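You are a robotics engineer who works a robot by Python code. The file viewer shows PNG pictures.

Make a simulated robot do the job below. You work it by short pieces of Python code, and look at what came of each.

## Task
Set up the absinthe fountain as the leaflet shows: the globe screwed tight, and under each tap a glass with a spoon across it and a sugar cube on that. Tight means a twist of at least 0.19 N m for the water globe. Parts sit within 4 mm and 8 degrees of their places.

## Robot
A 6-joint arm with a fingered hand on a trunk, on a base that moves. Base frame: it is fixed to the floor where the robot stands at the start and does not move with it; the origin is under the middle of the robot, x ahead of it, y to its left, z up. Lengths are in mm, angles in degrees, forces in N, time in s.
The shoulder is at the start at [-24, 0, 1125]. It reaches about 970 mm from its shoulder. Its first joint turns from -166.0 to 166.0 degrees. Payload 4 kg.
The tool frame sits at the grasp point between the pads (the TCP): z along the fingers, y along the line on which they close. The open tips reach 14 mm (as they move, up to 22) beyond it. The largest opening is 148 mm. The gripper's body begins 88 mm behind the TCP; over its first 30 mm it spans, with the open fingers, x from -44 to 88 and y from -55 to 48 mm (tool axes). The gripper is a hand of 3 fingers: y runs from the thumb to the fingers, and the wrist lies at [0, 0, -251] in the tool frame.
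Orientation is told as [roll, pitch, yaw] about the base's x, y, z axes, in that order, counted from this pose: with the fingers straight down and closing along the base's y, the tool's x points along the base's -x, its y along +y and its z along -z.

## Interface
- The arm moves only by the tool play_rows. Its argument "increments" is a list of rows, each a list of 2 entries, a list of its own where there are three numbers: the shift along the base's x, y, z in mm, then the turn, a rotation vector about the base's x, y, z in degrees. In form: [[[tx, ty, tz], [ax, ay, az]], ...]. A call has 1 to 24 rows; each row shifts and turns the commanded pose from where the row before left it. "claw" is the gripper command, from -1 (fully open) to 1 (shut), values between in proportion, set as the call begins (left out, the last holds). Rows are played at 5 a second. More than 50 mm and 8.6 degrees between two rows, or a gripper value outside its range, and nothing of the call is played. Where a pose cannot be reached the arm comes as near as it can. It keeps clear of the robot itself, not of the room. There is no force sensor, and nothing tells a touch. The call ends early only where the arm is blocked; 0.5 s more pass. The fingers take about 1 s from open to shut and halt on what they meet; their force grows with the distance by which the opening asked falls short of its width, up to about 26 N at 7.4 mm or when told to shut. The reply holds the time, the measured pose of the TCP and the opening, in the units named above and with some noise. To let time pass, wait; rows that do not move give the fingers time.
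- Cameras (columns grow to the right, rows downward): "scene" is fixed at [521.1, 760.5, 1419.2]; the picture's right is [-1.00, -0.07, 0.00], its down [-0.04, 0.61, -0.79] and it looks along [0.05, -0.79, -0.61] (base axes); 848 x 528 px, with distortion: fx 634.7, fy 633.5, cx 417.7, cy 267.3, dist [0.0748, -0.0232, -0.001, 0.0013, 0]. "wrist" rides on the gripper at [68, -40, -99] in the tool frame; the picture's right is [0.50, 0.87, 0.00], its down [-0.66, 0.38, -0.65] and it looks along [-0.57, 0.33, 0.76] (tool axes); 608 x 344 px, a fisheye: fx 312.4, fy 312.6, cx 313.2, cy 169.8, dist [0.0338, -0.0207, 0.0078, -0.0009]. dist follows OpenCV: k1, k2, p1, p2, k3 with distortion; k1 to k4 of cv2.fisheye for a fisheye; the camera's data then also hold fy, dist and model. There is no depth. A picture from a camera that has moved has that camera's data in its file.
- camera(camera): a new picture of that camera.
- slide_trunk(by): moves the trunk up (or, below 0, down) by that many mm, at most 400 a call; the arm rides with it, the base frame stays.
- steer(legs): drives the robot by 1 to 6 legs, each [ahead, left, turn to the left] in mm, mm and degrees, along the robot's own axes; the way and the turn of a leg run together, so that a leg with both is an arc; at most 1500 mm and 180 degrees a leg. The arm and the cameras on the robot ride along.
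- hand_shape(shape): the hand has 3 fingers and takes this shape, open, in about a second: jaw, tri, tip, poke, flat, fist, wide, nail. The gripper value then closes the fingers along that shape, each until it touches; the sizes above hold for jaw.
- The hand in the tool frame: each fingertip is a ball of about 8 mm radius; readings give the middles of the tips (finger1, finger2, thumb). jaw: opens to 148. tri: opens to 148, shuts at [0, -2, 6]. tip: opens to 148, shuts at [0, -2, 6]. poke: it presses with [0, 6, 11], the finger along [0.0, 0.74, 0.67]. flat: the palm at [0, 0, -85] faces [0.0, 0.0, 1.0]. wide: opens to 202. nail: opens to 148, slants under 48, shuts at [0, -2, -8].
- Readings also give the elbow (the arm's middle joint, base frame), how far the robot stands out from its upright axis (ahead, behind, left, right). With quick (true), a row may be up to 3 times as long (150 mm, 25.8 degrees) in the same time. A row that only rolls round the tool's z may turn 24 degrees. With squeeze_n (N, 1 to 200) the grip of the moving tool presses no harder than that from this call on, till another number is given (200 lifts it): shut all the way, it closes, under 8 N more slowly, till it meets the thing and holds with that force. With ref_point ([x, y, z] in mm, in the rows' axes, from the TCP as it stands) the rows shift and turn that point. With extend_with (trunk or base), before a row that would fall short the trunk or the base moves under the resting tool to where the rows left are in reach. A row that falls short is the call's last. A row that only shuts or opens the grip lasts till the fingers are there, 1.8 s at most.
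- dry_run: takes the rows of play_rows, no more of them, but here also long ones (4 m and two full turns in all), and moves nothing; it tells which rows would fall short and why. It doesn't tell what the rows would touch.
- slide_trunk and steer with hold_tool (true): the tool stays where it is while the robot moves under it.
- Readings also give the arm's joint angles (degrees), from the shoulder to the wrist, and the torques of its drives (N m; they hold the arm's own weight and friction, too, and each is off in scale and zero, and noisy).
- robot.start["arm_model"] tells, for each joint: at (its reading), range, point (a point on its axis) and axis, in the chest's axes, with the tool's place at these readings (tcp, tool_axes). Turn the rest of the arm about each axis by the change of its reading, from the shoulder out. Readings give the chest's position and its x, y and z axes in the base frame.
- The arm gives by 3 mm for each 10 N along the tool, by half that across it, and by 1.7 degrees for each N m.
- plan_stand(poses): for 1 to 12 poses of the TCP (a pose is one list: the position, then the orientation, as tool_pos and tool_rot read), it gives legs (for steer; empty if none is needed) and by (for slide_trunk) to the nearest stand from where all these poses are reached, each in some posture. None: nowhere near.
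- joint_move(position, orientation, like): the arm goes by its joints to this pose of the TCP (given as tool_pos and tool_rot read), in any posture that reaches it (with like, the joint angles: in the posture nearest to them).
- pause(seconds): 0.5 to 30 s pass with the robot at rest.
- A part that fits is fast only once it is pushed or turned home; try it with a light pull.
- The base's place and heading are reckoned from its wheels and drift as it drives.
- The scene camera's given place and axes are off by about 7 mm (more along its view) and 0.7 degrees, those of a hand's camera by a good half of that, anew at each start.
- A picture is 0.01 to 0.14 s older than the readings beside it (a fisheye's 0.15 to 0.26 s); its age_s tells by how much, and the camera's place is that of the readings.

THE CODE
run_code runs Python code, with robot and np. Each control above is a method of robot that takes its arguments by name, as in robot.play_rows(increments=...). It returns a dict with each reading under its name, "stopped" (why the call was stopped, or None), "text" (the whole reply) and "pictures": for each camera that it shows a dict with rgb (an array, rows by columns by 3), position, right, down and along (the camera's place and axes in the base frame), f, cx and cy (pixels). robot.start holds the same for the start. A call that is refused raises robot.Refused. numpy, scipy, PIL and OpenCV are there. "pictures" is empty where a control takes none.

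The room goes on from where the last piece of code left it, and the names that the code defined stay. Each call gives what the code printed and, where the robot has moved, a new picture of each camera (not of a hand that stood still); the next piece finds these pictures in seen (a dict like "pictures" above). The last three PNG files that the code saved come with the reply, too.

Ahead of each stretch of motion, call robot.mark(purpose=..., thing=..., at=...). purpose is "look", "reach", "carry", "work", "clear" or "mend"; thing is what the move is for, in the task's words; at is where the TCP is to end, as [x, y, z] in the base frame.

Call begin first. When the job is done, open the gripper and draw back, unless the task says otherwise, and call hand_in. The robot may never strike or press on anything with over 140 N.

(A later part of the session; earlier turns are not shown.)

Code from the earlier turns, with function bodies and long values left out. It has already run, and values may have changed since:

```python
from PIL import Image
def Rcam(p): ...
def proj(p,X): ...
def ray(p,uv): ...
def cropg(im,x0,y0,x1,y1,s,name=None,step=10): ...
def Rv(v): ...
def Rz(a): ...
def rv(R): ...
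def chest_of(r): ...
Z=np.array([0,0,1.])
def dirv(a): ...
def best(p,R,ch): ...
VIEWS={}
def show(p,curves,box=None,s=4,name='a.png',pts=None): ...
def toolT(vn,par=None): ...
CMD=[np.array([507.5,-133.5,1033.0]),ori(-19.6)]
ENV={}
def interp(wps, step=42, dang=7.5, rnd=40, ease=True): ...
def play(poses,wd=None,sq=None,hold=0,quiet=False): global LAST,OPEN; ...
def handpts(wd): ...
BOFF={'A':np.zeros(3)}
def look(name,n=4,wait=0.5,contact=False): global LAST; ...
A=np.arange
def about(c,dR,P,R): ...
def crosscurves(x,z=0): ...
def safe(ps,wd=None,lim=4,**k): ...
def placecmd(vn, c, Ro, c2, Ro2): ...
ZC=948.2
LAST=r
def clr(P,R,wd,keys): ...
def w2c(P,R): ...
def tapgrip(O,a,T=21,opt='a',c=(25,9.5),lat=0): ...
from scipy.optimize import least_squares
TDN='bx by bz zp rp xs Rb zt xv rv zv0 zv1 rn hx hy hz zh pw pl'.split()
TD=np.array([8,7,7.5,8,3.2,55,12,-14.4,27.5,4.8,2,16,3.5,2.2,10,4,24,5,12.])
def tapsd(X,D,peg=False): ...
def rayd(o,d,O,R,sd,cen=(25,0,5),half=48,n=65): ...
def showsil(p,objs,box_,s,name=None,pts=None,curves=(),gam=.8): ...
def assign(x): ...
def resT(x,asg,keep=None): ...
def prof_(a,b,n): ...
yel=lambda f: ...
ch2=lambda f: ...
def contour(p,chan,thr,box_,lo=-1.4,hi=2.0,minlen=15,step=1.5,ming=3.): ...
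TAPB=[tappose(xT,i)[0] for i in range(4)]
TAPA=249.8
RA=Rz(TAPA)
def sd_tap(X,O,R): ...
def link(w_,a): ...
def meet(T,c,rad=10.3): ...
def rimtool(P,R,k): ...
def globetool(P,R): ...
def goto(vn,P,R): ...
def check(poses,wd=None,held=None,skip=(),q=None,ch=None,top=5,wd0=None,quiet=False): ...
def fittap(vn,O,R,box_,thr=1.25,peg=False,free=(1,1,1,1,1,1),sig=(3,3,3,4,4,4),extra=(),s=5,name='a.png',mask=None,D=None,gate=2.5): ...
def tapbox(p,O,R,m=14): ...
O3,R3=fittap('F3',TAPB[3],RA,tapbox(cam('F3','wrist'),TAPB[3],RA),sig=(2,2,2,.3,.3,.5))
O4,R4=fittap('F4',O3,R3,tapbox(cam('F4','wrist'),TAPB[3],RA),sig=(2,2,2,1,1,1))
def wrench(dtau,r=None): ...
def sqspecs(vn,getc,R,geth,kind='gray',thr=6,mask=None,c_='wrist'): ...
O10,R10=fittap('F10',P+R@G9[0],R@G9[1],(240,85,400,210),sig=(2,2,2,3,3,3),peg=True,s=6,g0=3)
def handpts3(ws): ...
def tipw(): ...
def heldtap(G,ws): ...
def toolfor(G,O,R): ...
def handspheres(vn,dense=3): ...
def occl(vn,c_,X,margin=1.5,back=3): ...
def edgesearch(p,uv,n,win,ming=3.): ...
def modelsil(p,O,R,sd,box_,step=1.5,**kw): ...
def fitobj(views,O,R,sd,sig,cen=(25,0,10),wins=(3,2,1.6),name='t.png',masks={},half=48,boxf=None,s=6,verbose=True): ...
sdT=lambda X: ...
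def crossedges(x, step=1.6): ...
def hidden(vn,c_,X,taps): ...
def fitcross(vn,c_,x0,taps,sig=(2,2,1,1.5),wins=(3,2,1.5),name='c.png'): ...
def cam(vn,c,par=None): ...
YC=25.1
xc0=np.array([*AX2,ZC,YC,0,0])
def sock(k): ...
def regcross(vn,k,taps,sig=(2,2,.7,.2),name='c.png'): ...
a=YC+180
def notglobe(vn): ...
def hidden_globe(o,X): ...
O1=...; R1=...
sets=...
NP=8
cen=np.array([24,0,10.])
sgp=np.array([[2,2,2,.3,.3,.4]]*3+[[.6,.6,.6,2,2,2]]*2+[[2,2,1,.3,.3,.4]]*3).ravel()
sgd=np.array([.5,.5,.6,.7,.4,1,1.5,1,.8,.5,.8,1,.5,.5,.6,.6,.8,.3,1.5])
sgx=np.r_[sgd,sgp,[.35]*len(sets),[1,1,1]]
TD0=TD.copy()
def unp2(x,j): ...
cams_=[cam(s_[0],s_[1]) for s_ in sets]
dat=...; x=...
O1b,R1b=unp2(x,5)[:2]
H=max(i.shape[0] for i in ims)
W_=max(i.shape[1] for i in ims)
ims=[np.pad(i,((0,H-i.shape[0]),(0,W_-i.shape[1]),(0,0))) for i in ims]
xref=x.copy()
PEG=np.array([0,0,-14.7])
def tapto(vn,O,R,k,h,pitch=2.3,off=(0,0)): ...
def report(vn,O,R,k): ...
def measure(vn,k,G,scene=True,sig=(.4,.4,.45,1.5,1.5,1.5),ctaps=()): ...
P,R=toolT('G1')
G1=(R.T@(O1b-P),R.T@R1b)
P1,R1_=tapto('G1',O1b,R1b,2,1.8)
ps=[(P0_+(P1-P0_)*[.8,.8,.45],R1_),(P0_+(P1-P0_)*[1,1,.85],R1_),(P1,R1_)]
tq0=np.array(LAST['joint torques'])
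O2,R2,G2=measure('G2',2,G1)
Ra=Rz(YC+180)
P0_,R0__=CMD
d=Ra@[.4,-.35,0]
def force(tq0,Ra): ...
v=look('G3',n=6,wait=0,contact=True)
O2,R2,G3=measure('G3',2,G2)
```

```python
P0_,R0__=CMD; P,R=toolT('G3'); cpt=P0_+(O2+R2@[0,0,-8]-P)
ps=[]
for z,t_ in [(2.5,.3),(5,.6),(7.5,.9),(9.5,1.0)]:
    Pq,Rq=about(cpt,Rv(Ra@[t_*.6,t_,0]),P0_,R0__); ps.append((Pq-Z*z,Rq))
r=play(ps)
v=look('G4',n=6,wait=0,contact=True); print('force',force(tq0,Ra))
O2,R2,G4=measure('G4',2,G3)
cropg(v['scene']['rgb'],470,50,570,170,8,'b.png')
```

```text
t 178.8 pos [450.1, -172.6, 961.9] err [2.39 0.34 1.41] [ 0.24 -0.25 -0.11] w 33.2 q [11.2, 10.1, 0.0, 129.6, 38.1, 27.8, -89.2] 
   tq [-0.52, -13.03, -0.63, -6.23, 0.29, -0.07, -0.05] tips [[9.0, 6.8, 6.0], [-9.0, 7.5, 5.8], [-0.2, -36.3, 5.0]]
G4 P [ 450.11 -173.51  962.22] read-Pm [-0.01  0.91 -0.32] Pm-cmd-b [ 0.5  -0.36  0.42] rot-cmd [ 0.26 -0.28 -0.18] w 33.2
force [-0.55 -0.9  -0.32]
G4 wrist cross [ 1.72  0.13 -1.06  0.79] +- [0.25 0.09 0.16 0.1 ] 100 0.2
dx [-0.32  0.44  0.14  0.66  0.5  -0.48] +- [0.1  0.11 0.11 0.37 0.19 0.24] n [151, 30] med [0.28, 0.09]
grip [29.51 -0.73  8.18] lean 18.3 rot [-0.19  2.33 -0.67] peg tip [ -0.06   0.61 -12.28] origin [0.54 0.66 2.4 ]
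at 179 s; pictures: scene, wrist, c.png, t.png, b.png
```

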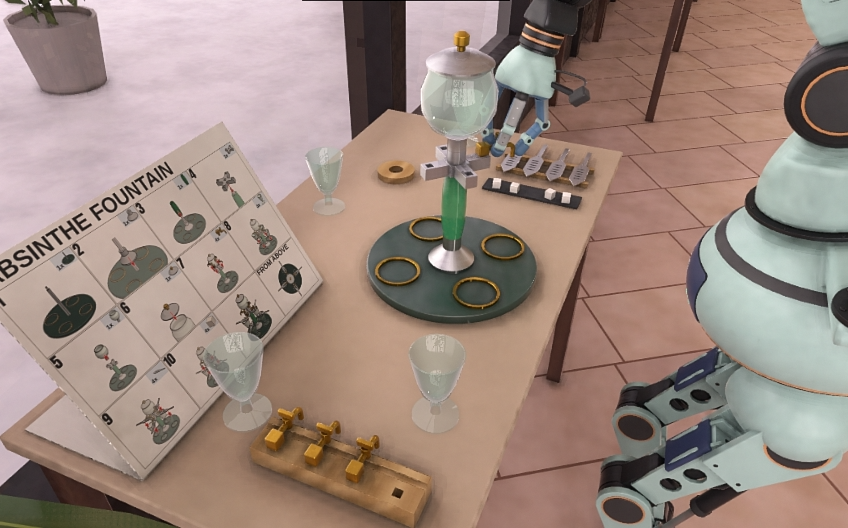

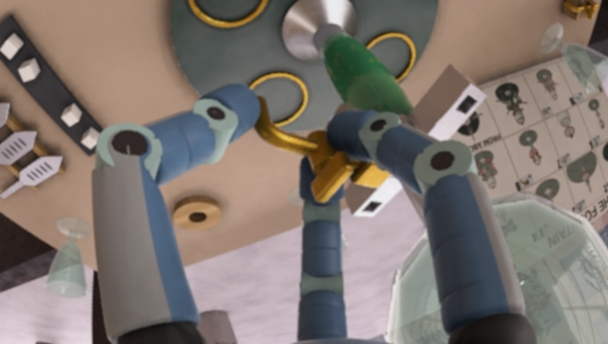

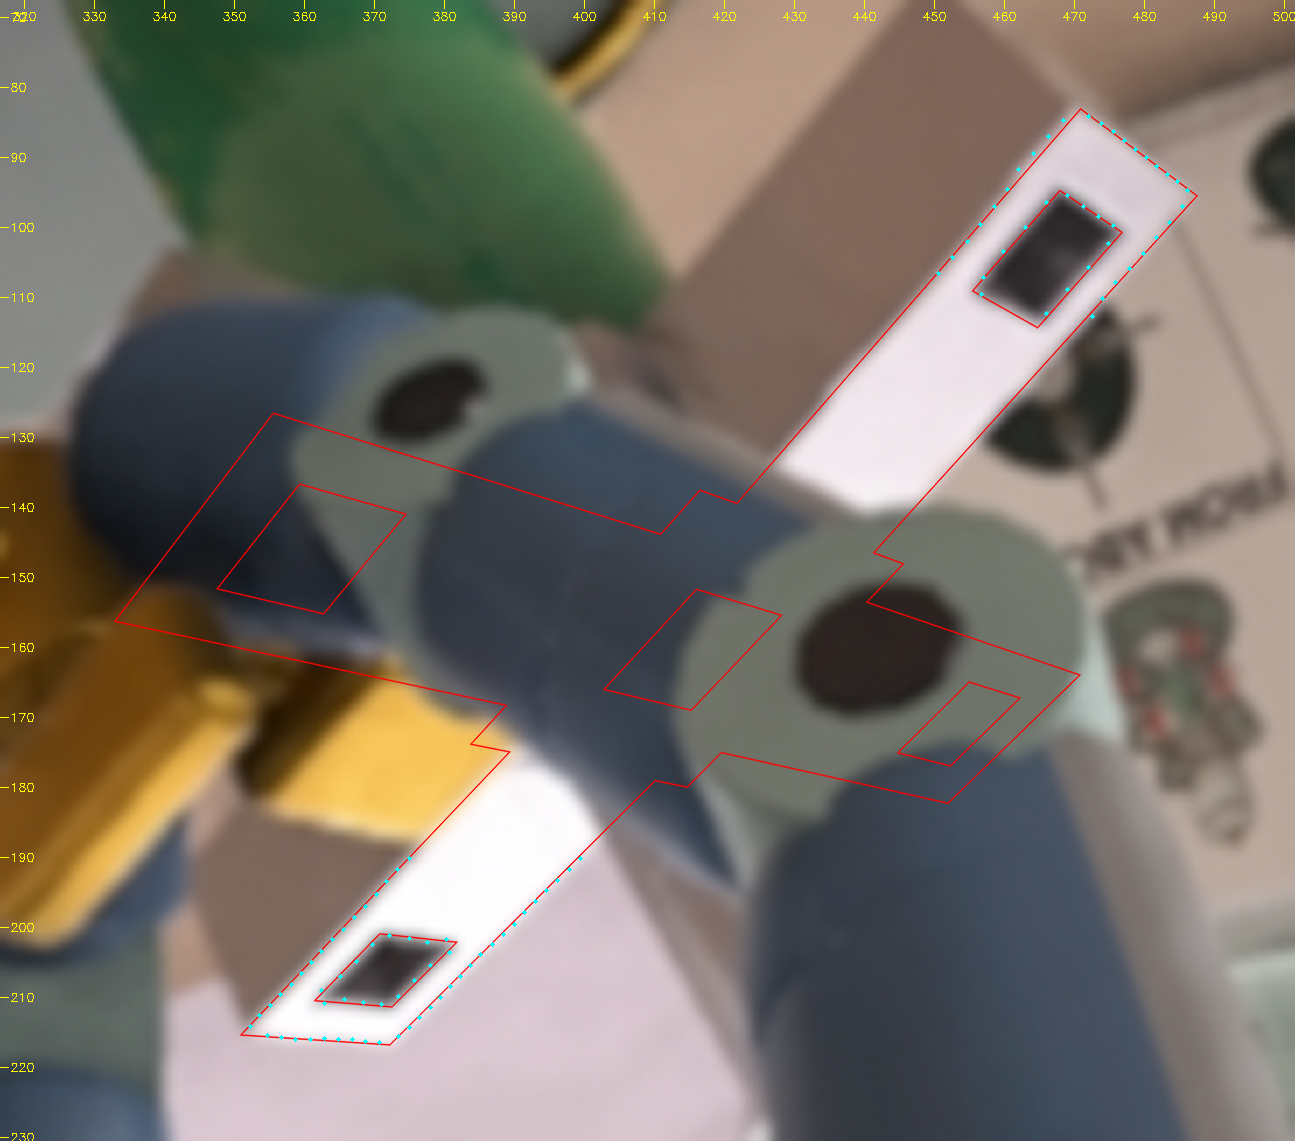

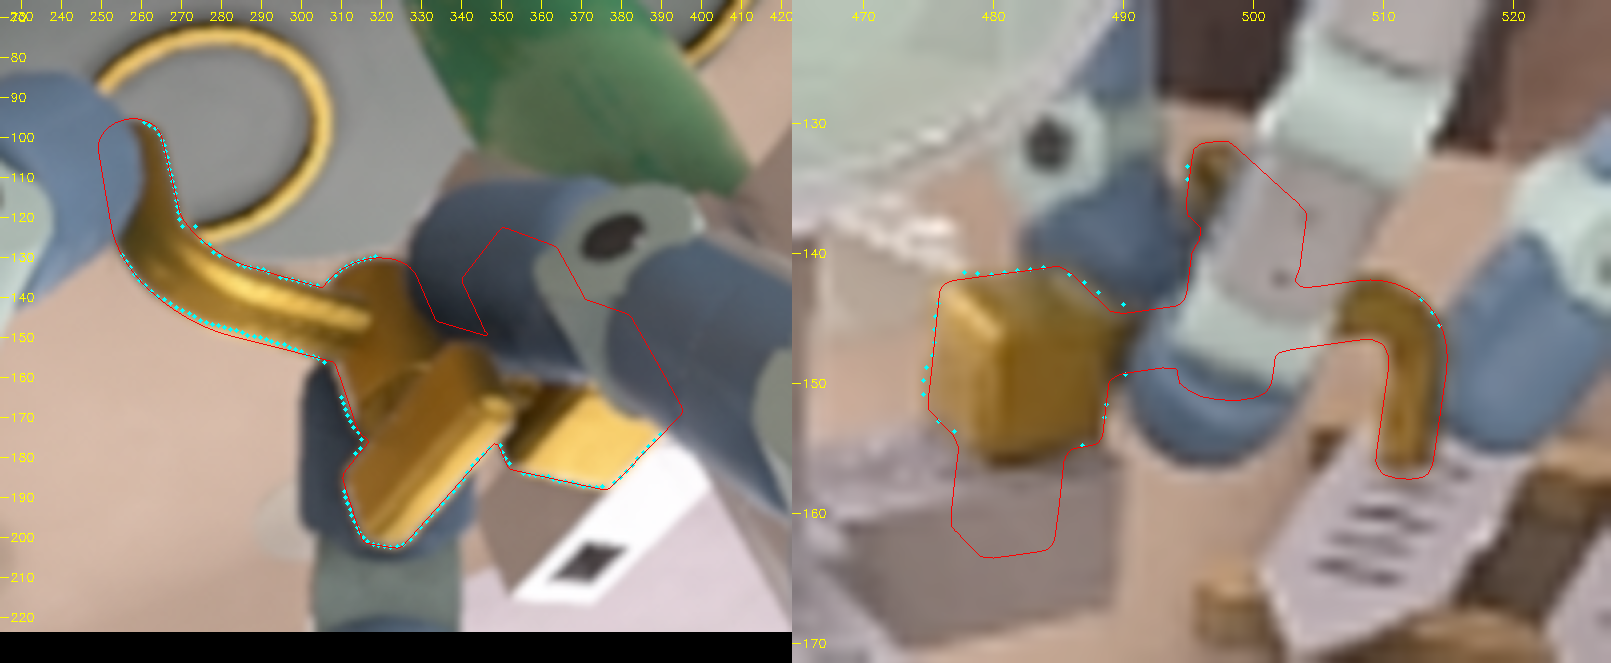

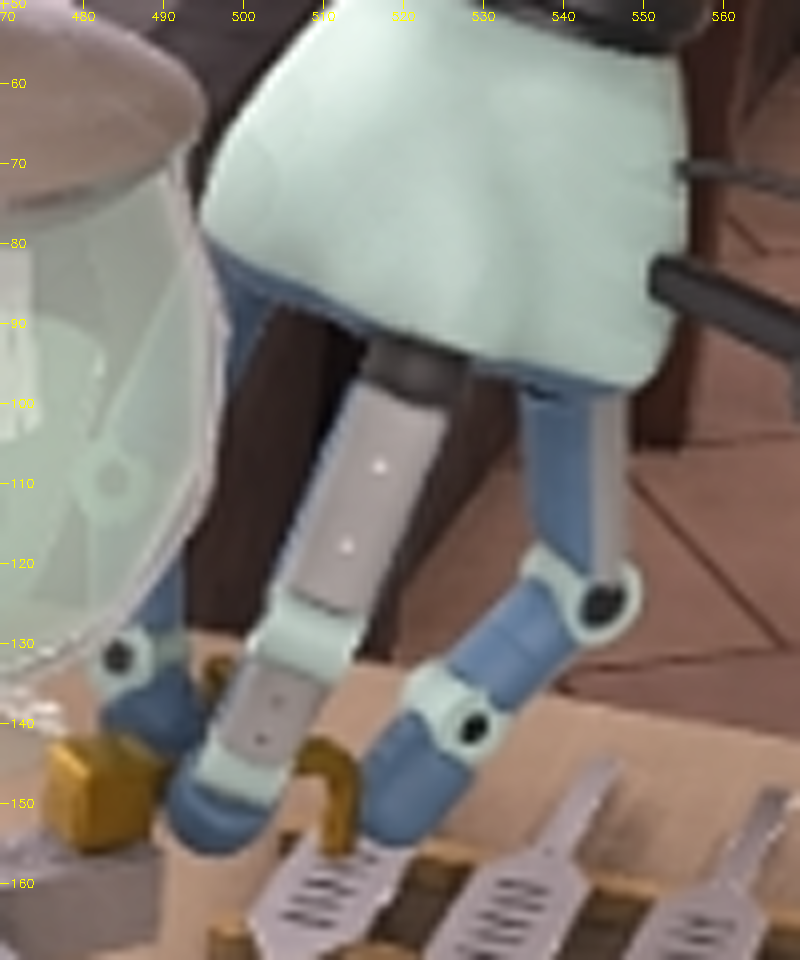

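```python
P0_,R0__=CMD
robot.mark(purpose='work',thing='tap',at=[float(x) for x in P0_-Z*4])
r=play([(P0_-Z*z+Ra@[0,-.3,0],R0__) for z in (2,4)])
v=look('G5',n=6,wait=0,contact=True); print('force',force(tq0,Ra))
O2,R2,G5=measure('G5',2,G4)
Image.fromarray(np.hstack([cropg(VIEWS[k]['scene']['rgb'],410,50,530,190,6) for k in ('G4','G5')])).save('c.png')
```

```text
t 179.5 pos [450.2, -172.1, 960.6] err [2.61 0.57 4.11] [ 0.19 -0.38 -0.11] w 33.2 q [11.3, 10.5, 0.0, 129.8, 39.1, 27.3, -90.2] 
   tq [0.24, -11.51, -0.4, -5.06, 0.2, -0.04, -0.12] tips [[9.0, 6.8, 6.0], [-9.0, 7.5, 5.8], [-0.2, -36.3, 5.0]]
G5 P [ 449.52 -173.1   960.91] read-Pm [ 0.68  1.   -0.31] Pm-cmd-b [ 0.03 -0.23  3.11] rot-cmd [ 0.28 -0.38 -0.18] w 33.2
force [ 0.68 -0.66 -3.81]
G5 wrist cross [1.22 0.44 0.34 0.54] +- [0.27 0.1  0.16 0.1 ] 101 0.16
dx [ 0.09 -0.25  0.4   0.43  0.71  0.41] +- [0.1  0.1  0.11 0.36 0.19 0.22] n [153, 31] med [0.3, 0.15]
grip [29.45 -0.53  7.85] lean 18.4 rot [ 0.28  3.14 -0.28] peg tip [ -0.25   0.46 -14.23] origin [0.55 0.38 0.45]
at 179 s; pictures: scene, wrist, t.png, c.png
```

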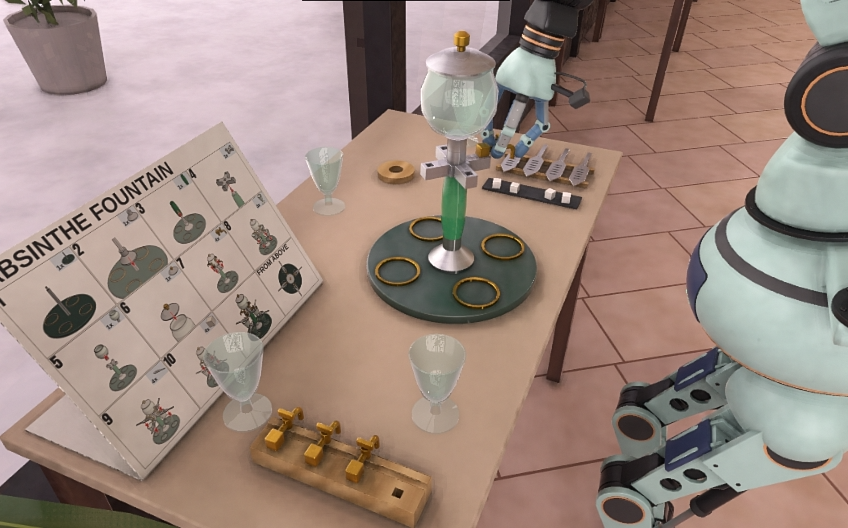

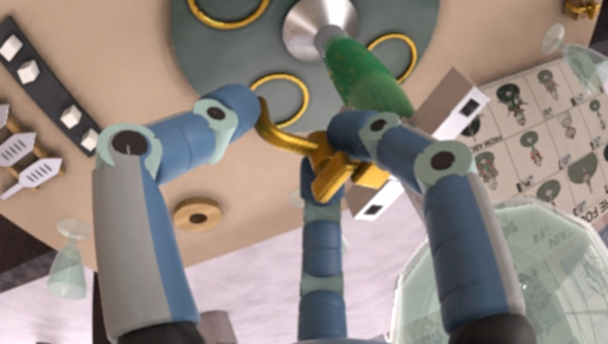

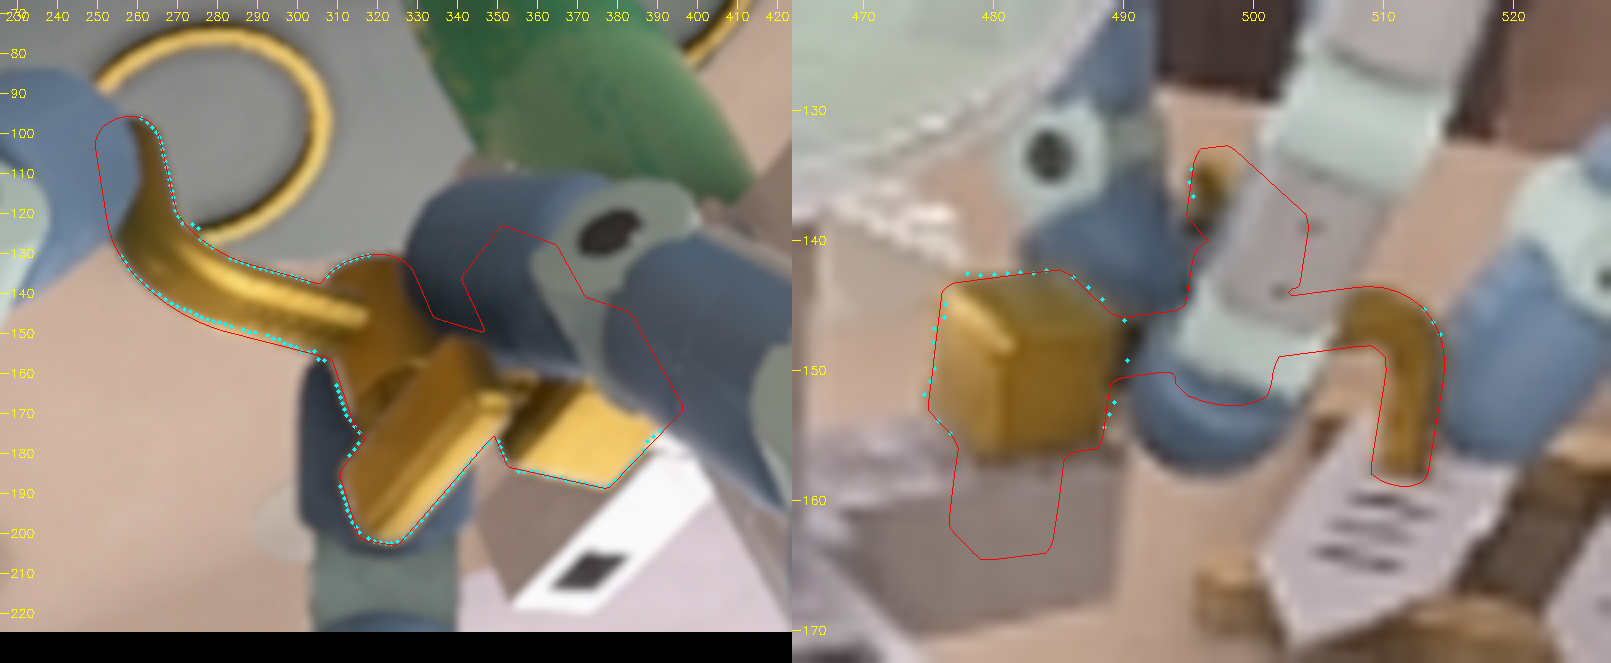

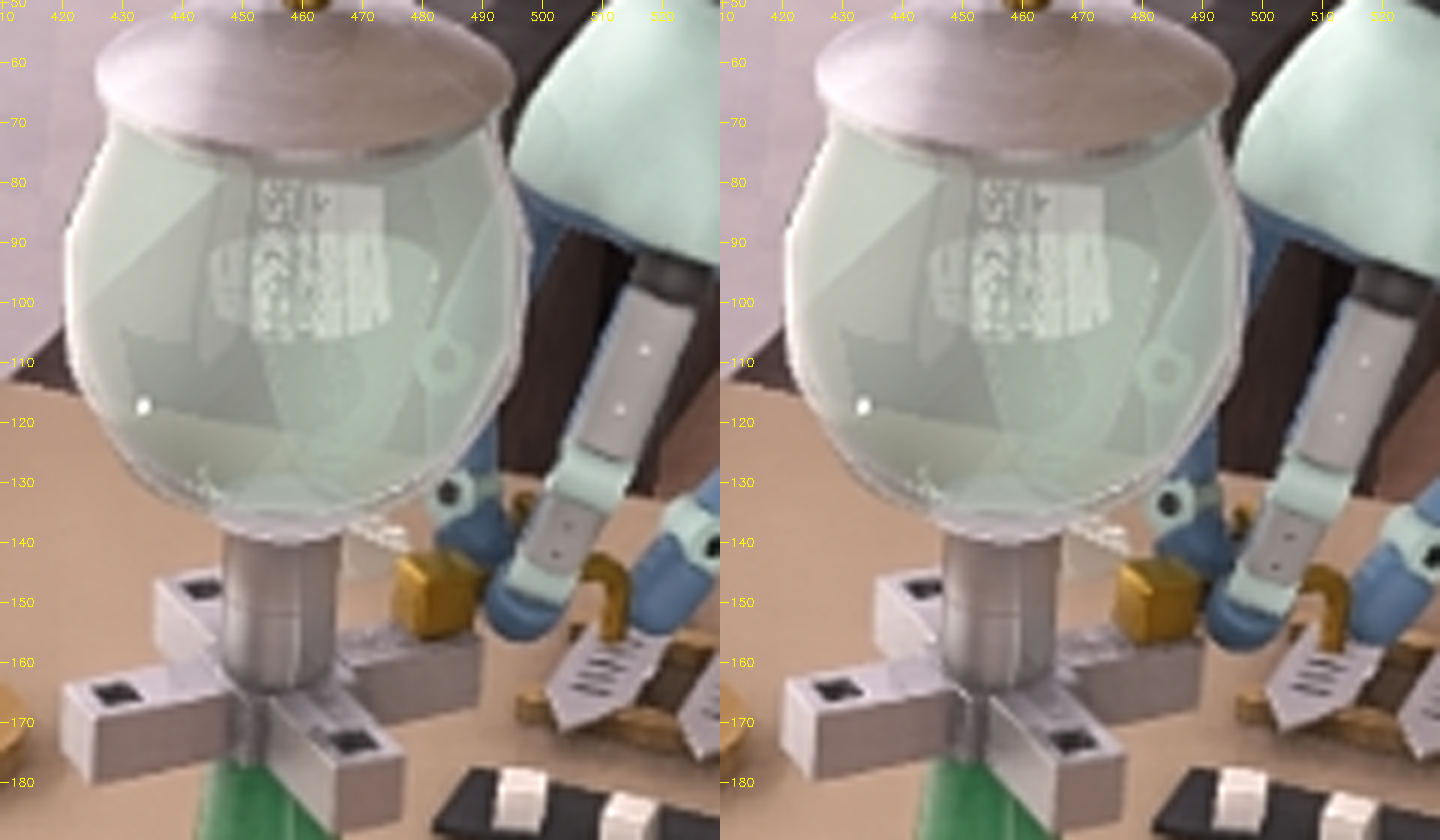

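```python
ENV['t2']=(sd_tap,sock(2)+Z*.6,Rz(YC+180))
def sph(p,c,r_):
    d=c-p['position']; d/=np.linalg.norm(d); e1=np.cross(d,Z); e1/=np.linalg.norm(e1); e2=np.cross(d,e1); t=np.radians(A(0,361,15.)); return c+r_*(np.outer(np.cos(t),e1)+np.outer(np.sin(t),e2))
ims=[]
for vn in ('F2','F3','G5','G1','F9'):
    P,R=toolT(vn); p=cam(vn,'scene'); w=cam(vn,'wrist'); Rc=Rcam(w); c=w['position']
    cv=[c[None]]+[sph(p,R@h[:3]+P,h[3]) for h in handpts(50)[-3:]]
    bx=np.array([[x,y,z] for x,y,z in [(-1,-1,0),(1,-1,0),(1,1,0),(-1,1,0),(-1,-1,0),(-1,-1,-1),(1,-1,-1),(1,1,-1),(-1,1,-1),(-1,-1,-1)]])*[12,8,14]
    cv.append(bx@Rc.T+c); u=proj(p,c)[0]
    ims.append(show(p,cv,[u[0]-35,u[1]-35,u[0]+30,u[1]+25],6,None))
H=max(i.shape[0] for i in ims); Image.fromarray(np.hstack([np.pad(i,((0,H-i.shape[0]),(0,0),(0,0))) for i in ims])).save('a.png')
```

```text
at 179 s; pictures: a.png
```

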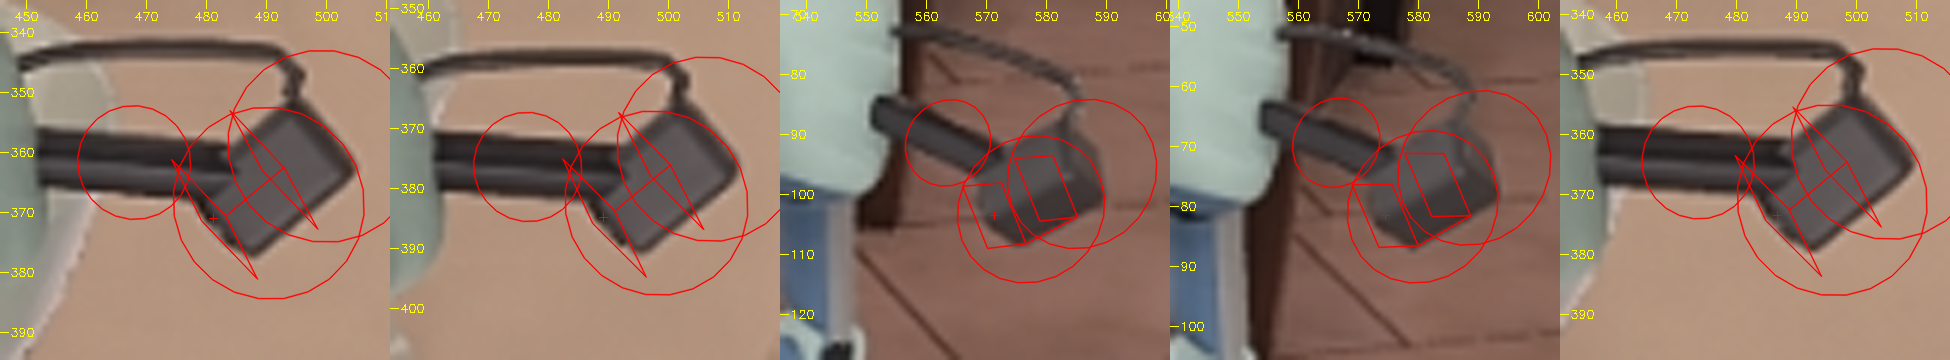

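```python
GC=(28.5,9.2); ch=chest_of(LAST)
for i in (2,1,0):
    for opt in 'ab':
        for T,lat in [(19,0),(20.5,0),(22,0),(20.5,-5),(20.5,5),(20.5,-9)]:
            P,R=tapgrip(TAPB[i],TAPA,T,opt,GC,lat); q,e=best(*w2c(P,R),ch)
            c1=clr(P,R,64,['glassC','glassD']); c2=clr(P+Z*14,R,64,['glassC','glassD']); c3=clr(P+Z*35+dirv(TAPA)*-6,R,64,['glassC','glassD'])
            print(i,opt,T,lat,[min(c_.values()) for c_ in (c1,c2,c3)],q[[4,5,6]].round(0),round(e))
```

```text
2 a 19 0 [(4.7, 65), (16.2, 65), (19.5, 27)] [ 23.  23. -68.] 0
2 a 20.5 0 [(2.0, 65), (13.5, 65), (19.2, 26)] [ 28.  22. -73.] 0
2 a 22 0 [(-0.7, 65), (10.9, 65), (18.8, 26)] [ 33.  21. -78.] 0
2 a 20.5 -5 [(3.0, 65), (16.7, 65), (22.3, 27)] [ 29.  30. -75.] 0
2 a 20.5 5 [(5.9, 65), (13.2, 65), (16.1, 26)] [ 25.  15. -69.] 0
2 a 20.5 -9 [(6.3, 65), (20.3, 65), (24.8, 27)] [ 29.  36. -75.] 0
2 b 19 0 [(12.7, 40), (18.8, 1), (20.4, 3)] [-157.  -23.   -8.] 0
2 b 20.5 0 [(10.1, 40), (18.0, 0), (19.8, 2)] [ 28.  22. 167.] 0
2 b 22 0 [(7.4, 40), (16.5, 40), (19.4, 2)] [ 33.  21. 162.] 0
2 b 20.5 -5 [(14.3, 40), (22.2, 2), (23.1, 3)] [ 29.  30. 165.] 0
2 b 20.5 5 [(6.8, 40), (13.7, 0), (16.8, 2)] [ 25.  15. 171.] 0
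2 b 20.5 -9 [(18.4, 40), (25.3, 3), (25.6, 3)] [ 29.  36. 165.] 0
1 a 19 0 [(0.6, 65), (13.7, 65), (35.3, 65)] [ 20.  31. -67.] 0
1 a 20.5 0 [(-2.2, 65), (11.2, 65), (32.8, 65)] [ 23.  29. -71.] 0
1 a 22 0 [(-4.9, 65), (8.7, 65), (30.2, 65)] [ 27.  28. -75.] 0
1 a 20.5 -5 [(5.0, 65), (17.9, 65), (39.3, 65)] [ 25.  37. -72.] 0
1 a 20.5 5 [(-8.8, 65), (4.3, 65), (26.1, 65)] [ 21.  22. -68.] 0
1 a 20.5 -9 [(11.2, 65), (23.5, 65), (37.9, 15)] [ 25.  44. -73.] 0
1 b 19 0 [(33.3, 65), (39.3, 65), (44.7, 27)] [-160.  -31.   -7.] 0
1 b 20.5 0 [(34.3, 65), (39.7, 65), (44.2, 27)] [ 23.  29. 169.] 0
1 b 22 0 [(35.4, 65), (39.3, 27), (43.7, 27)] [ 27.  28. 165.] 0
1 b 20.5 -5 [(24.9, 65), (29.4, 65), (39.0, 65)] [ 25.  37. 168.] 0
1 b 20.5 5 [(38.4, 42), (43.1, 40), (48.9, 27)] [-159.  -22.   -8.] 0
1 b 20.5 -9 [(18.2, 65), (21.4, 65), (30.4, 65)] [ 25.  44. 167.] 0
0 a 19 0 [(-5.2, 13), (-5.6, 14), (2.7, 16)] [ 17.  39. -66.] 0
0 a 20.5 0 [(-6.1, 14), (-6.5, 15), (2.0, 16)] [ 20.  38. -69.] 0
0 a 22 0 [(-7.1, 14), (-7.6, 15), (1.4, 16)] [ 23.  37. -72.] 0
0 a 20.5 -5 [(-10.2, 13), (-10.6, 14), (-0.3, 16)] [ 21.  47. -70.] 0
0 a 20.5 5 [(-2.9, 15), (-5.0, 15), (3.5, 17)] [ 18.  30. -67.] 0
0 a 20.5 -9 [(-12.9, 13), (-11.8, 14), (-1.1, 15)] [ 22.  55. -70.] 0
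0 b 19 0 [(-5.6, 25), (-5.8, 27), (3.1, 28)] [-163.  -39.   -6.] 0
0 b 20.5 0 [(-6.6, 26), (-7.0, 27), (2.4, 29)] [ 20.  38. 171.] 0
0 b 22 0 [(-7.6, 26), (-8.1, 27), (1.6, 29)] [ 23.  37. 168.] 0
0 b 20.5 -5 [(-10.6, 25), (-11.0, 26), (-0.3, 28)] [ 21.  47. 170.] 0
0 b 20.5 5 [(-3.5, 27), (-5.5, 27), (4.2, 29)] [-162.  -30.   -7.] 0
0 b 20.5 -9 [(-13.3, 25), (-12.2, 26), (-1.4, 28)] [ 22.  55. 170.] 0
at 179 s; pictures: none, as the robot has not moved
```

```python
BOFF['B']=np.array([2.0,.2,1.6])
P0_,R0__=CMD; a=YC+180; oa=dirv(a)
ps0=[(P0_+Z*z+oa*d,R0__) for z,d in [(2,0),(2.5,.3),(3,1)]]
Pw,Rw=tapgrip(TAPB[2],TAPA,19.5,'a',GC); Pg,Rg=w2c(Pw,Rw); o=dirv(TAPA); pre=Pg+Z*30-o*3
wps=[ps0[-1],(P0_+Z*22+oa*16,R0__),(P0_+Z*40+oa*50,R0__),(np.array([400,-20,1005.]),Rz(8)@R0__),(np.array([570,250,930.]),Rg),(pre+Z*45-o*5,Rg),(pre,Rg)]
ps=ps0+interp(wps,step=42,dang=7.5,rnd=45)
qs,e,res=check(ps,70,wd0=33,top=7); print(qs[:,3].max())
check(ps[3:],70,wd0=70,top=7);
for i in (1,2,3,4,5): check(ps[i:i+1],70,wd0=70,top=3)
```

```text
n 21 ikerr 0.1 qend [-43.  51.   0.  87.  22.  25. -66.] maxdq [8. 6. 0. 7. 3. 3. 9.] min|J6| 22.0
  clear [('t2', (-8.6, 0, 35)), ('globe', (2.6, 0, 42)), ('T2', (9.7, 20, 35)), ('crossA', (11.5, 0, 23)), ('glassC', (16.6, 19, 27)), ('T1', (18.5, 20, 23)), ('lid', (24.0, 0, 43))]
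141.95066485914361
n 18 ikerr 0.0 qend [-43.  51.   0.  87.  22.  25. -66.] maxdq [8. 6. 0. 7. 3. 3. 9.] min|J6| 22.0
  clear [('globe', (6.0, 3, 17)), ('T2', (9.7, 17, 35)), ('t2', (14.6, 2, 23)), ('glassC', (16.6, 16, 27)), ('T1', (18.5, 17, 23)), ('lid', (26.2, 0, 42)), ('ridge', (30.8, 17, 35))]
n 1 ikerr 0.1 qend [ 11.  10.   0. 130.  38.  27. -89.] maxdq [0. 0. 0. 0. 1. 0. 1.] min|J6| 27.0
  clear [('globe', (3.1, 0, 42)), ('t2', (3.4, 0, 35)), ('crossA', (21.9, 0, 23))]
n 1 ikerr 0.1 qend [ 11.  10.   0. 130.  38.  27. -89.] maxdq [0. 0. 0. 0. 1. 0. 1.] min|J6| 27.0
  clear [('globe', (3.9, 0, 42)), ('t2', (4.1, 0, 35)), ('crossA', (22.1, 0, 23))]
n 1 ikerr 0.0 qend [ 13.   8.   0. 130.  36.  30. -88.] maxdq [2. 3. 0. 1. 3. 2. 2.] min|J6| 27.0
  clear [('t2', (17.3, 0, 35)), ('globe', (21.3, 0, 42)), ('lid', (26.2, 0, 42))]
n 1 ikerr 0.0 qend [ 17.   3.   0. 133.  34.  33. -90.] maxdq [6. 8. 0. 3. 5. 6. 0.] min|J6| 27.0
  clear [('t2', (26.9, 0, 23)), ('globe', (42.1, 0, 19)), ('lid', (52.3, 0, 42))]
n 1 ikerr 0.1 qend [ 13.  -0.   0. 136.  34.  32. -87.] maxdq [ 1. 11.  0.  6.  5.  5.  3.] min|J6| 27.0
  clear [('t2', (14.6, 0, 23)), ('globe', (21.0, 0, 17)), ('lid', (47.7, 0, 44))]
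at 179 s; pictures: none, as the robot has not moved
```

```python
wps=[ps0[-1],(P0_+Z*22+oa*16,R0__),(P0_+Z*45+oa*58,R0__),(np.array([388,-100,1015.]),R0__),(np.array([400,0,1010.]),Rz(10)@R0__),(np.array([570,250,930.]),Rg),(pre+Z*45-o*5,Rg),(pre,Rg)]
ps=ps0+interp(wps,step=42,dang=7.5,rnd=35)
qs=safe(ps[3:],68,lim=8,wd0=68,top=5); print(qs[:,3].max())
assert qs[:,3].max()<145
robot.mark(purpose='clear',thing='tap',at=[float(x) for x in ps[5][0]])
r=play(ps[:6],wd=68,quiet=True)
robot.mark(purpose='reach',thing='tap',at=[float(x) for x in Pg])
r=play(ps[6:],wd=65)
v=look('H1',n=5)
def rackfit(vn,i,name='t.png'):
    O_,R_=fitobj([(vn,'wrist',.7)],TAPB[i],RA,lambda X:tapsd(X,TD),(2,2,2,.3,.3,.4),wins=(5,2.6,1.8),name=name)
    P,R=toolT(vn); c=(P+R[:,2]*6-O_)@R_; print('centre in tap frame',c,'tips',((np.array(VIEWS[vn]['last']['fingertips'])@R.T+P-O_)@R_).round(1).tolist()); return O_,R_,c
Ot,Rt_,c=rackfit('H1',2)
showsil(cam('H1','scene'),[(sock(2)+Z*.6,Rz(YC+180),lambda X:tapsd(X,TD),{})],(410,110,530,190),9,'b.png');
```

```text
n 19 ikerr 0.0 qend [-43.  51.   0.  87.  22.  25. -66.] maxdq [8. 6. 0. 7. 3. 4. 8.] min|J6| 22.0
  clear [('T2', (9.3, 18, 35)), ('t2', (15.9, 0, 35)), ('glassC', (16.7, 17, 27)), ('T1', (18.3, 18, 23)), ('globe', (19.2, 4, 18))]
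142.52604293622304
t 184.8 pos [615.5, 287.1, 815.4] err [3.14 0.72 3.17] [ 0.34 -0.23 -0.02] w 64.5 q [-42.7, 50.4, 0.0, 86.9, 22.3, 25.1, -66.7] 
   tq [-2.21, -21.48, -0.08, -6.63, 0.13, -0.11, -0.07] tips [[35.2, 19.6, 6.0], [-35.2, 20.2, 6.3], [1.1, -41.2, 6.0]]
H1 P [615.33 286.49 814.91] read-Pm [ 0.05  0.54 -0.08] Pm-cmd-b [ 1.39 -0.12  1.55] rot-cmd [ 0.28 -0.28 -0.05] w 64.5
dx [-0.99 -0.9  -1.74  0.14 -0.19  0.35] +- [0.16 0.14 0.23 0.2  0.15 0.13] n [213] med [0.19]
centre in tap frame [26.31  1.93 42.04] tips [[7.7, -33.1, 48.7], [7.5, 37.3, 48.7], [65.0, 0.6, 27.9]]
at 185 s; pictures: scene, wrist, t.png, b.png
```

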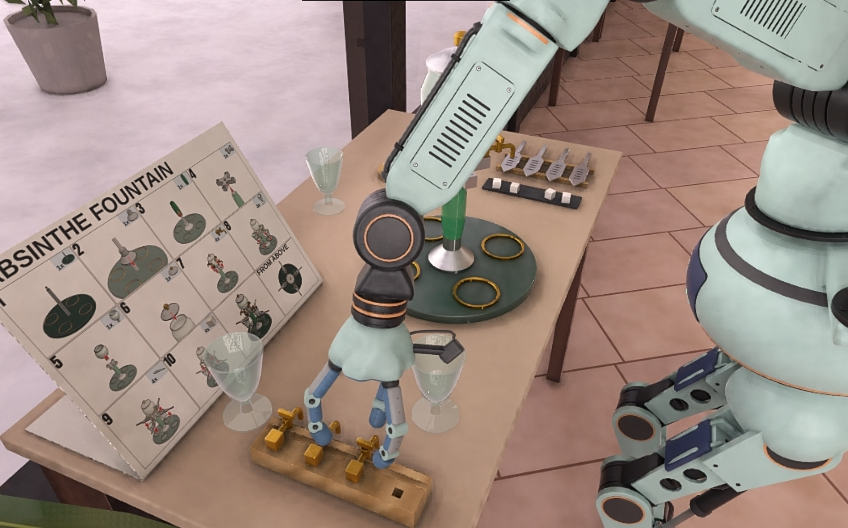

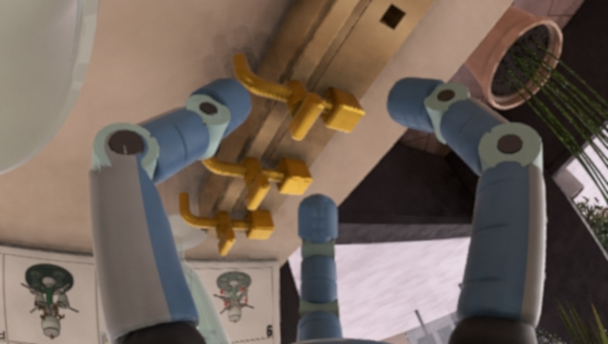

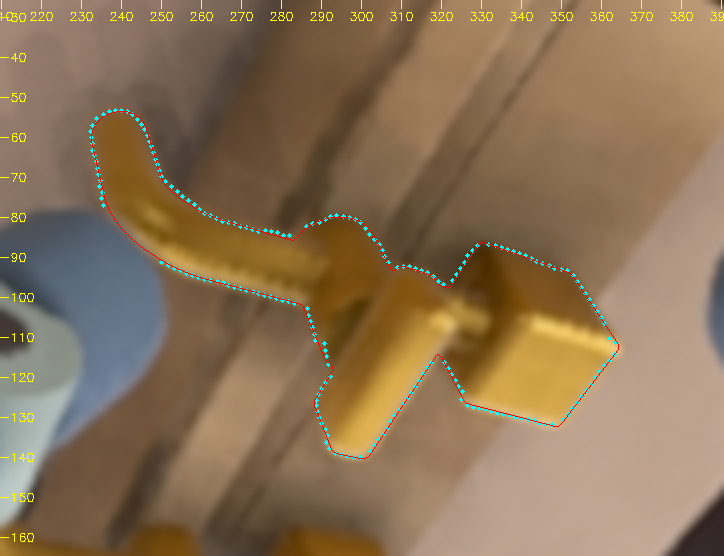

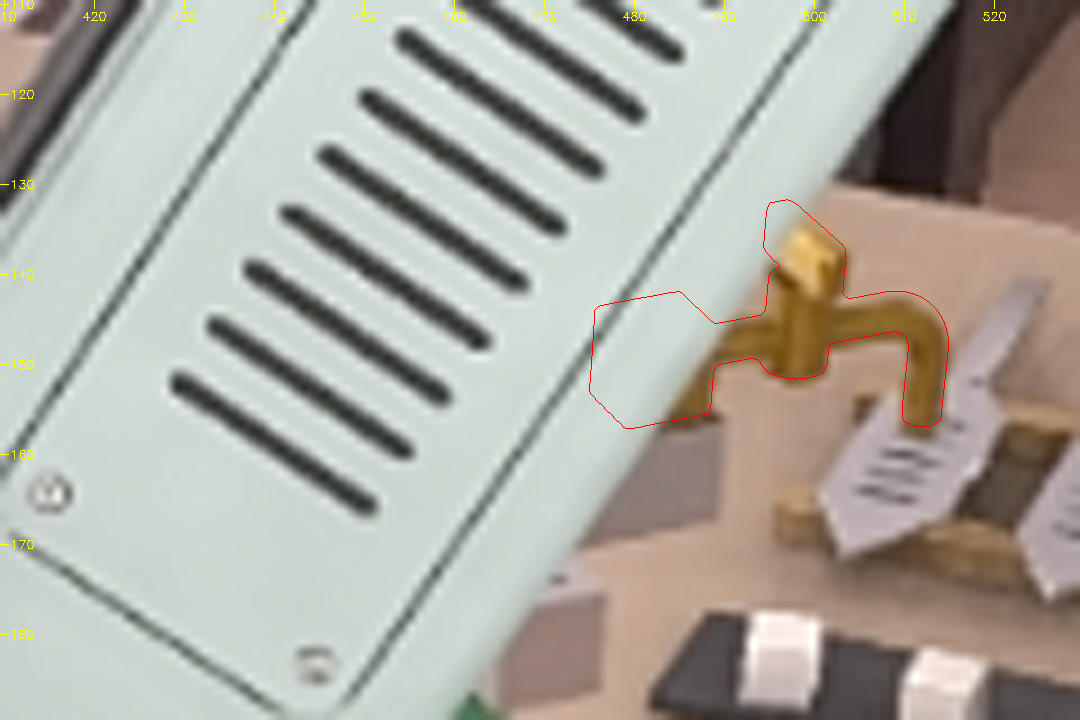

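```python
d=RA@(np.array([29.,-.6,9.5])-c); P0_,R0__=CMD
ps=[(P0_+d*[k,k,z],R0__) for k,z in ((.8,.22),(1,.55),(1,.85),(1,1))]
check(ps,64,wd0=64,top=5)
r=play(ps); tq0=np.array(VIEWS['H1']['last']['joint torques']); print(force(tq0,RA))
v=look('H2',n=3,wait=0); Ot,Rt_,c=rackfit('H2',2)
if abs(c[0]-29)<1.3 and abs(c[1]+.5)<1.5 and abs(c[2]-9.5)<1.3:
    r=play([],wd=0,sq=18,hold=1); print(force(tq0,RA))
    v=look('H3',n=3,wait=0,contact=True); Ot,Rt_,c=rackfit('H3',2,'t2.png')
```

```text
n 4 ikerr 0.1 qend [-43.  54.   0.  86.  24.  23. -69.] maxdq [0. 1. 0. 0. 1. 1. 1.] min|J6| 23.0
  clear [('T2', (-0.5, 3, 35)), ('T1', (-0.2, 3, 21)), ('glassC', (3.6, 3, 65)), ('rack', (4.4, 3, 11)), ('ridge', (8.8, 3, 11))]
t 186.4 pos [611.2, 285.0, 781.8] err [2.15 0.27 2.11] [ 0.25 -0.2  -0.02] w 64.6 q [-42.5, 53.8, 0.0, 86.5, 25.2, 22.4, -70.1] 
   tq [-2.22, -22.08, -0.01, -6.19, 0.28, -0.17, -0.05] tips [[35.2, 19.6, 6.0], [-35.2, 20.2, 6.3], [1.1, -41.2, 6.0]]
[-1.2   0.28 -1.03]
H2 P [611.   284.26 781.95] read-Pm [ 0.22  1.02 -0.43] Pm-cmd-b [-0.07 -0.95  0.94] rot-cmd [ 0.28 -0.19 -0.07] w 64.6
dx [-0.48 -0.92 -1.73 -0.06 -0.08  0.44] +- [0.17 0.15 0.17 0.2  0.13 0.13] n [225] med [0.19]
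centre in tap frame [29.27 -1.45  9.06] tips [[10.5, -36.5, 15.6], [10.5, 33.9, 15.7], [68.0, -2.9, -5.0]]
t 189.1 pos [611.8, 284.9, 783.9] err [2.75 0.17 4.21] [ 0.21 -0.29 -0.02] w 34.3 q [-42.5, 53.7, 0.0, 86.6, 25.1, 22.4, -70.1] 
   tq [-2.17, -20.64, -0.5, -4.96, 0.14, 0.09, -0.05] tips [[9.3, 5.9, 4.9], [-9.5, 6.1, 6.1], [0.0, -38.5, 5.9]]
[-0.2  -0.69 -2.77]
H3 P [611.43 285.15 783.75] read-Pm [ 0.37 -0.25  0.15] Pm-cmd-b [0.37 0.22 2.46] rot-cmd [ 0.24 -0.32 -0.04] w 34.3
dx [-0.89 -0.84 -0.19 -0.08  0.45 -0.02] +- [0.25 0.25 0.27 0.24 0.21 0.22] n [143] med [0.24]
centre in tap frame [28.72 -1.39  9.35] tips [[23.5, -10.7, 12.3], [22.9, 8.1, 11.3], [65.1, -1.3, -3.3]]
at 189 s; pictures: scene, wrist, t.png, t2.png
```

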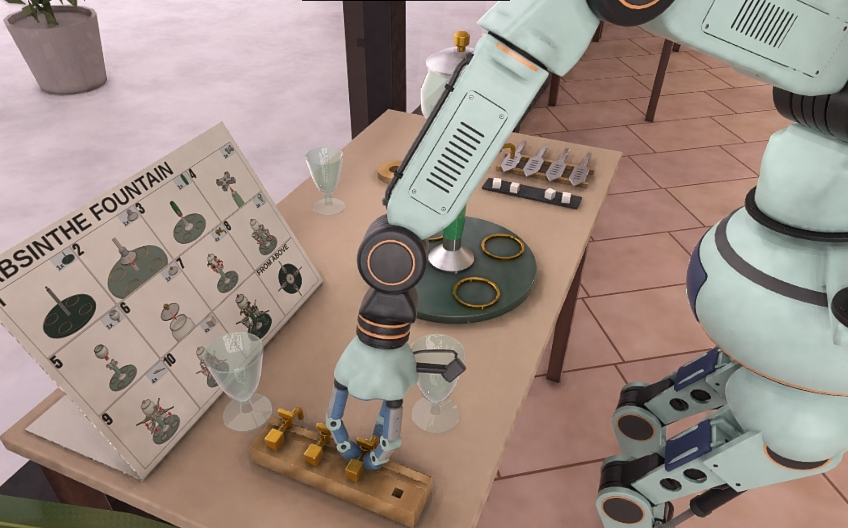

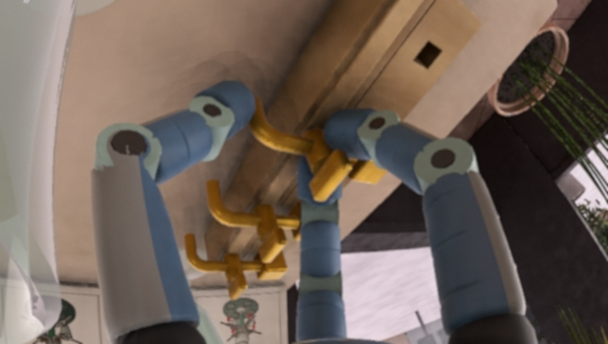

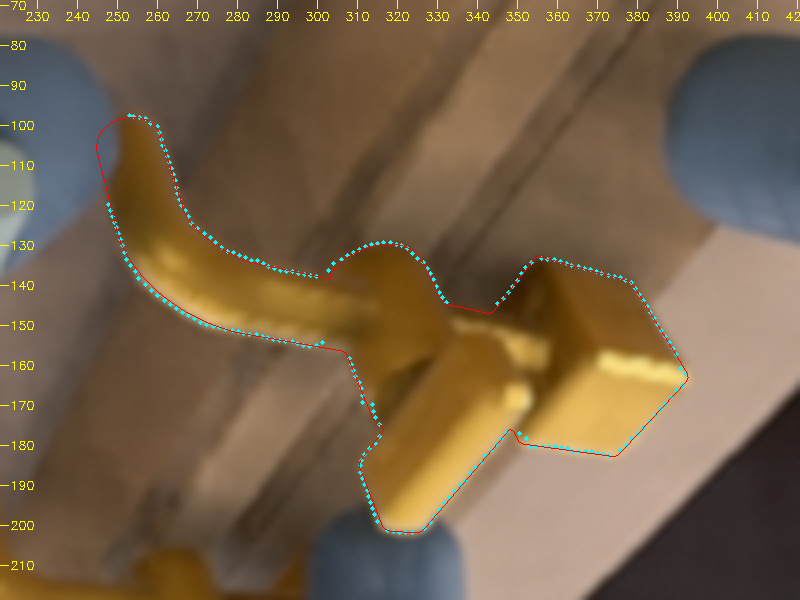

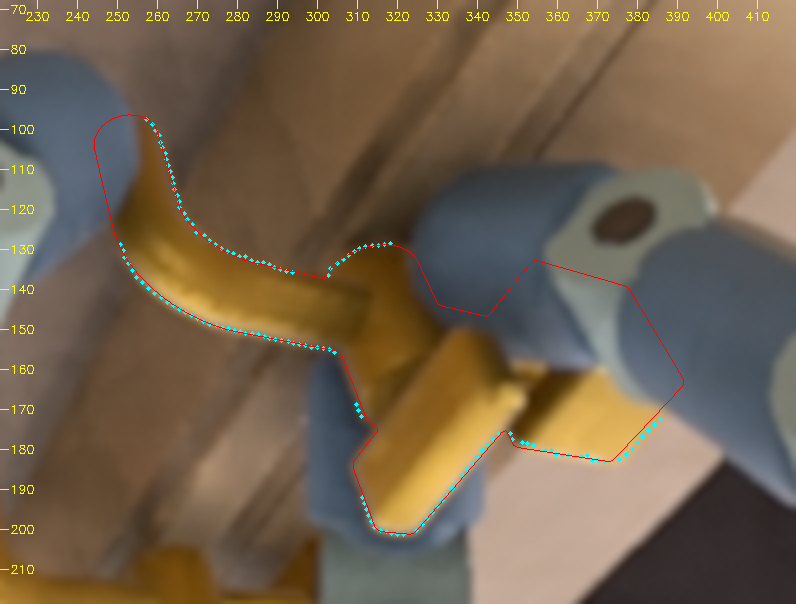

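```python
def liftrack(P0_,R0__): return [(P0_+Z*z-o*d,R0__) for z,d in [(3,0),(8,0),(15,0),(26,2),(46,8)]]
P0_,R0__=CMD; k=1; a=YC+90*k; oa=dirv(a)
Gp=G2; hl=heldtap(Gp,tipw())
Pw,Rw=toolfor(Gp,sock(k)+Z*28+oa*3,Rz(a)@Rv([0,2,0])); Pp,Rp=w2c(Pw,Rw); print(np.degrees(np.arccos(-Rw[2,2])))
ps0=liftrack(P0_,R0__)
wps=[ps0[-1],(P0_+Z*120-o*10,Rz(-8)@R0__),(np.array([545,170,975.]),Rz(-65)@R0__),(Pp+oa*75+[10,0,6],Rz(12)@Rp),(Pp+oa*30,Rp),(Pp,Rp)]
ps=ps0+interp(wps,step=40,dang=8,rnd=40)
qs,e,res=check(ps,5,held=hl,wd0=5,skip=('T2','rack','ridge'),top=7); print(qs[::2].round(0))
```

```text
18.433891297524323
n 26 ikerr 0.2 qend [-24.  10.   0. 124. -35.  37.  96.] maxdq [ 4.  4.  0.  5.  8.  3. 14.] min|J6| 21.0
  clear [('glassC', (5.5, 0, 65)), ('globe', (7.2, 25, 71)), ('T1', (7.5, 0, 104)), ('lid', (13.5, 25, 42)), ('crossB', (15.0, 25, 78)), ('table', (15.3, 0, 121)), ('crossA', (36.0, 25, 77))]
[[-42.  54.   0.  87.  25.  22. -70.]
 [-43.  53.   0.  87.  24.  23. -69.]
 [-43.  51.   0.  87.  22.  25. -67.]
 [-43.  52.   0.  87.  22.  24. -67.]
 [-45.  43.   0.  89.  15.  28. -52.]
 [-45.  36.   0.  97.   7.  25. -32.]
 [-45.  29.   0. 105.  -5.  21.  -6.]
 [-45.  24.   0. 111. -20.  22.  23.]
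 [-45.  19.   0. 116. -31.  25.  47.]
 [-44.  15.   0. 121. -37.  28.  66.]
 [-41.  11.   0. 125. -39.  31.  81.]
 [-37.   8.   0. 128. -38.  35.  92.]
 [-31.   8.   0. 128. -37.  38.  99.]
 [-24.  10.   0. 124. -35.  37.  96.]]
at 189 s; pictures: none, as the robot has not moved
```

```python
print(np.array([p_[0] for p_ in ps[:9]]).round(1))
def path(start,wps,**k):
    old=list(CMD); CMD[:]=list(start)
    try: return interp(wps,**k)
    finally: CMD[:]=old
ps=ps0+path(ps0[-1],wps[1:],step=40,dang=8,rnd=40)
print(np.array([p_[0] for p_ in ps]).round(1))
```

```text
[[609.1 284.7 782.7]
 [609.1 284.7 787.7]
 [609.1 284.7 794.7]
 [609.7 286.6 805.7]
 [611.8 292.2 825.7]
 [610.3 288.2 800.9]
 [611.9 292.5 839.6]
 [611.9 292.8 877.4]
 [607.6 285.1 902.7]]
[[609.1 284.7 782.7]
 [609.1 284.7 787.7]
 [609.1 284.7 794.7]
 [609.7 286.6 805.7]
 [611.8 292.2 825.7]
 [612.  292.8 847. ]
 [611.5 292.1 883. ]
 [606.4 282.9 905.4]
 [597.5 266.5 916.4]
 [588.3 249.7 926.6]
 [579.2 232.8 936.9]
 [570.  216.  947.1]
 [560.9 199.1 957.3]
 [551.6 182.2 967.4]
 [541.6 162.9 974.6]
 [530.6 140.6 978.2]
 [519.3 117.5 980.7]
 [507.9  94.3 983.2]
 [496.6  71.2 985.7]
 [485.3  48.  988.2]
 [473.9  24.9 990.7]
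 [465.    1.3 992.3]
 [466.3 -24.1 990.1]
 [475.7 -53.3 987.5]
 [483.  -69.  987.5]]
at 189 s; pictures: none, as the robot has not moved
```

```python
qs=safe(ps,5,lim=5,held=hl,wd0=5,skip=('T2','rack','ridge'),top=7)
robot.mark(purpose='carry',thing='tap',at=[float(x) for x in Pp-Z*28])
r=play(ps); ENV.pop('T2')
v=look('H4',n=8); print(LAST['fingertips']); tq0=np.array(LAST['joint torques'])
PLACED={2:(sock(2)+Z*.6,Rz(YC+180))}
O2,R2,Gk=measure('H4',1,Gp,scene=False,sig=(.6,.6,.6,2,2,2),ctaps=PLACED.values())
showsil(cam('H4','scene'),[(O2,R2,sdT,{})],(410,80,530,200),8,'b.png',curves=crosscurves(xc0));
```

```text
n 25 ikerr 0.2 qend [-24.  10.   0. 124. -35.  37.  96.] maxdq [ 4.  4.  0.  5.  7.  3. 14.] min|J6| 21.0
  clear [('glassC', (5.5, 0, 65)), ('globe', (7.2, 24, 71)), ('T1', (7.5, 0, 104)), ('lid', (13.5, 24, 42)), ('crossB', (15.0, 24, 78)), ('table', (15.3, 0, 121)), ('crossA', (36.0, 24, 77))]
t 194.9 pos [487.8, -68.4, 987.9] err [4.79 0.63 0.41] [-0.11  0.07 -0.21] w 33.7 q [-24.3, 10.3, 0.0, 124.1, -35.1, 37.6, 97.0] 
   tq [-1.26, -13.72, -0.08, -6.7, -0.26, 0.13, -0.04] tips [[8.4, 6.0, 5.3], [-8.9, 5.2, 6.0], [0.0, -38.5, 5.9]]
H4 P [486.12 -68.39 988.42] read-Pm [ 0.8   0.21 -0.03] Pm-cmd-b [ 1.58  0.62 -0.96] rot-cmd [-0.19  0.05 -0.34] w 33.7
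[[8.4, 6.0, 5.3], [-8.9, 5.2, 6.0], [0.0, -38.5, 5.9]]
H4 wrist cross [-0.35  0.13  0.48  0.06] +- [0.2  0.56 0.41 0.15] 65 0.2
dx [ 0.85  0.91 -0.48  2.08  1.44  0.7 ] +- [0.19 0.19 0.2  0.42 0.2  0.27] n [141] med [0.13]
grip [28.23 -1.27  8.85] lean 18.6 rot [2.23 3.58 0.32] peg tip [ 2.33  0.25 12.38] origin [ 3.25 -0.32 27.04]
at 195 s; pictures: scene, wrist, c.png, t.png, b.png
```

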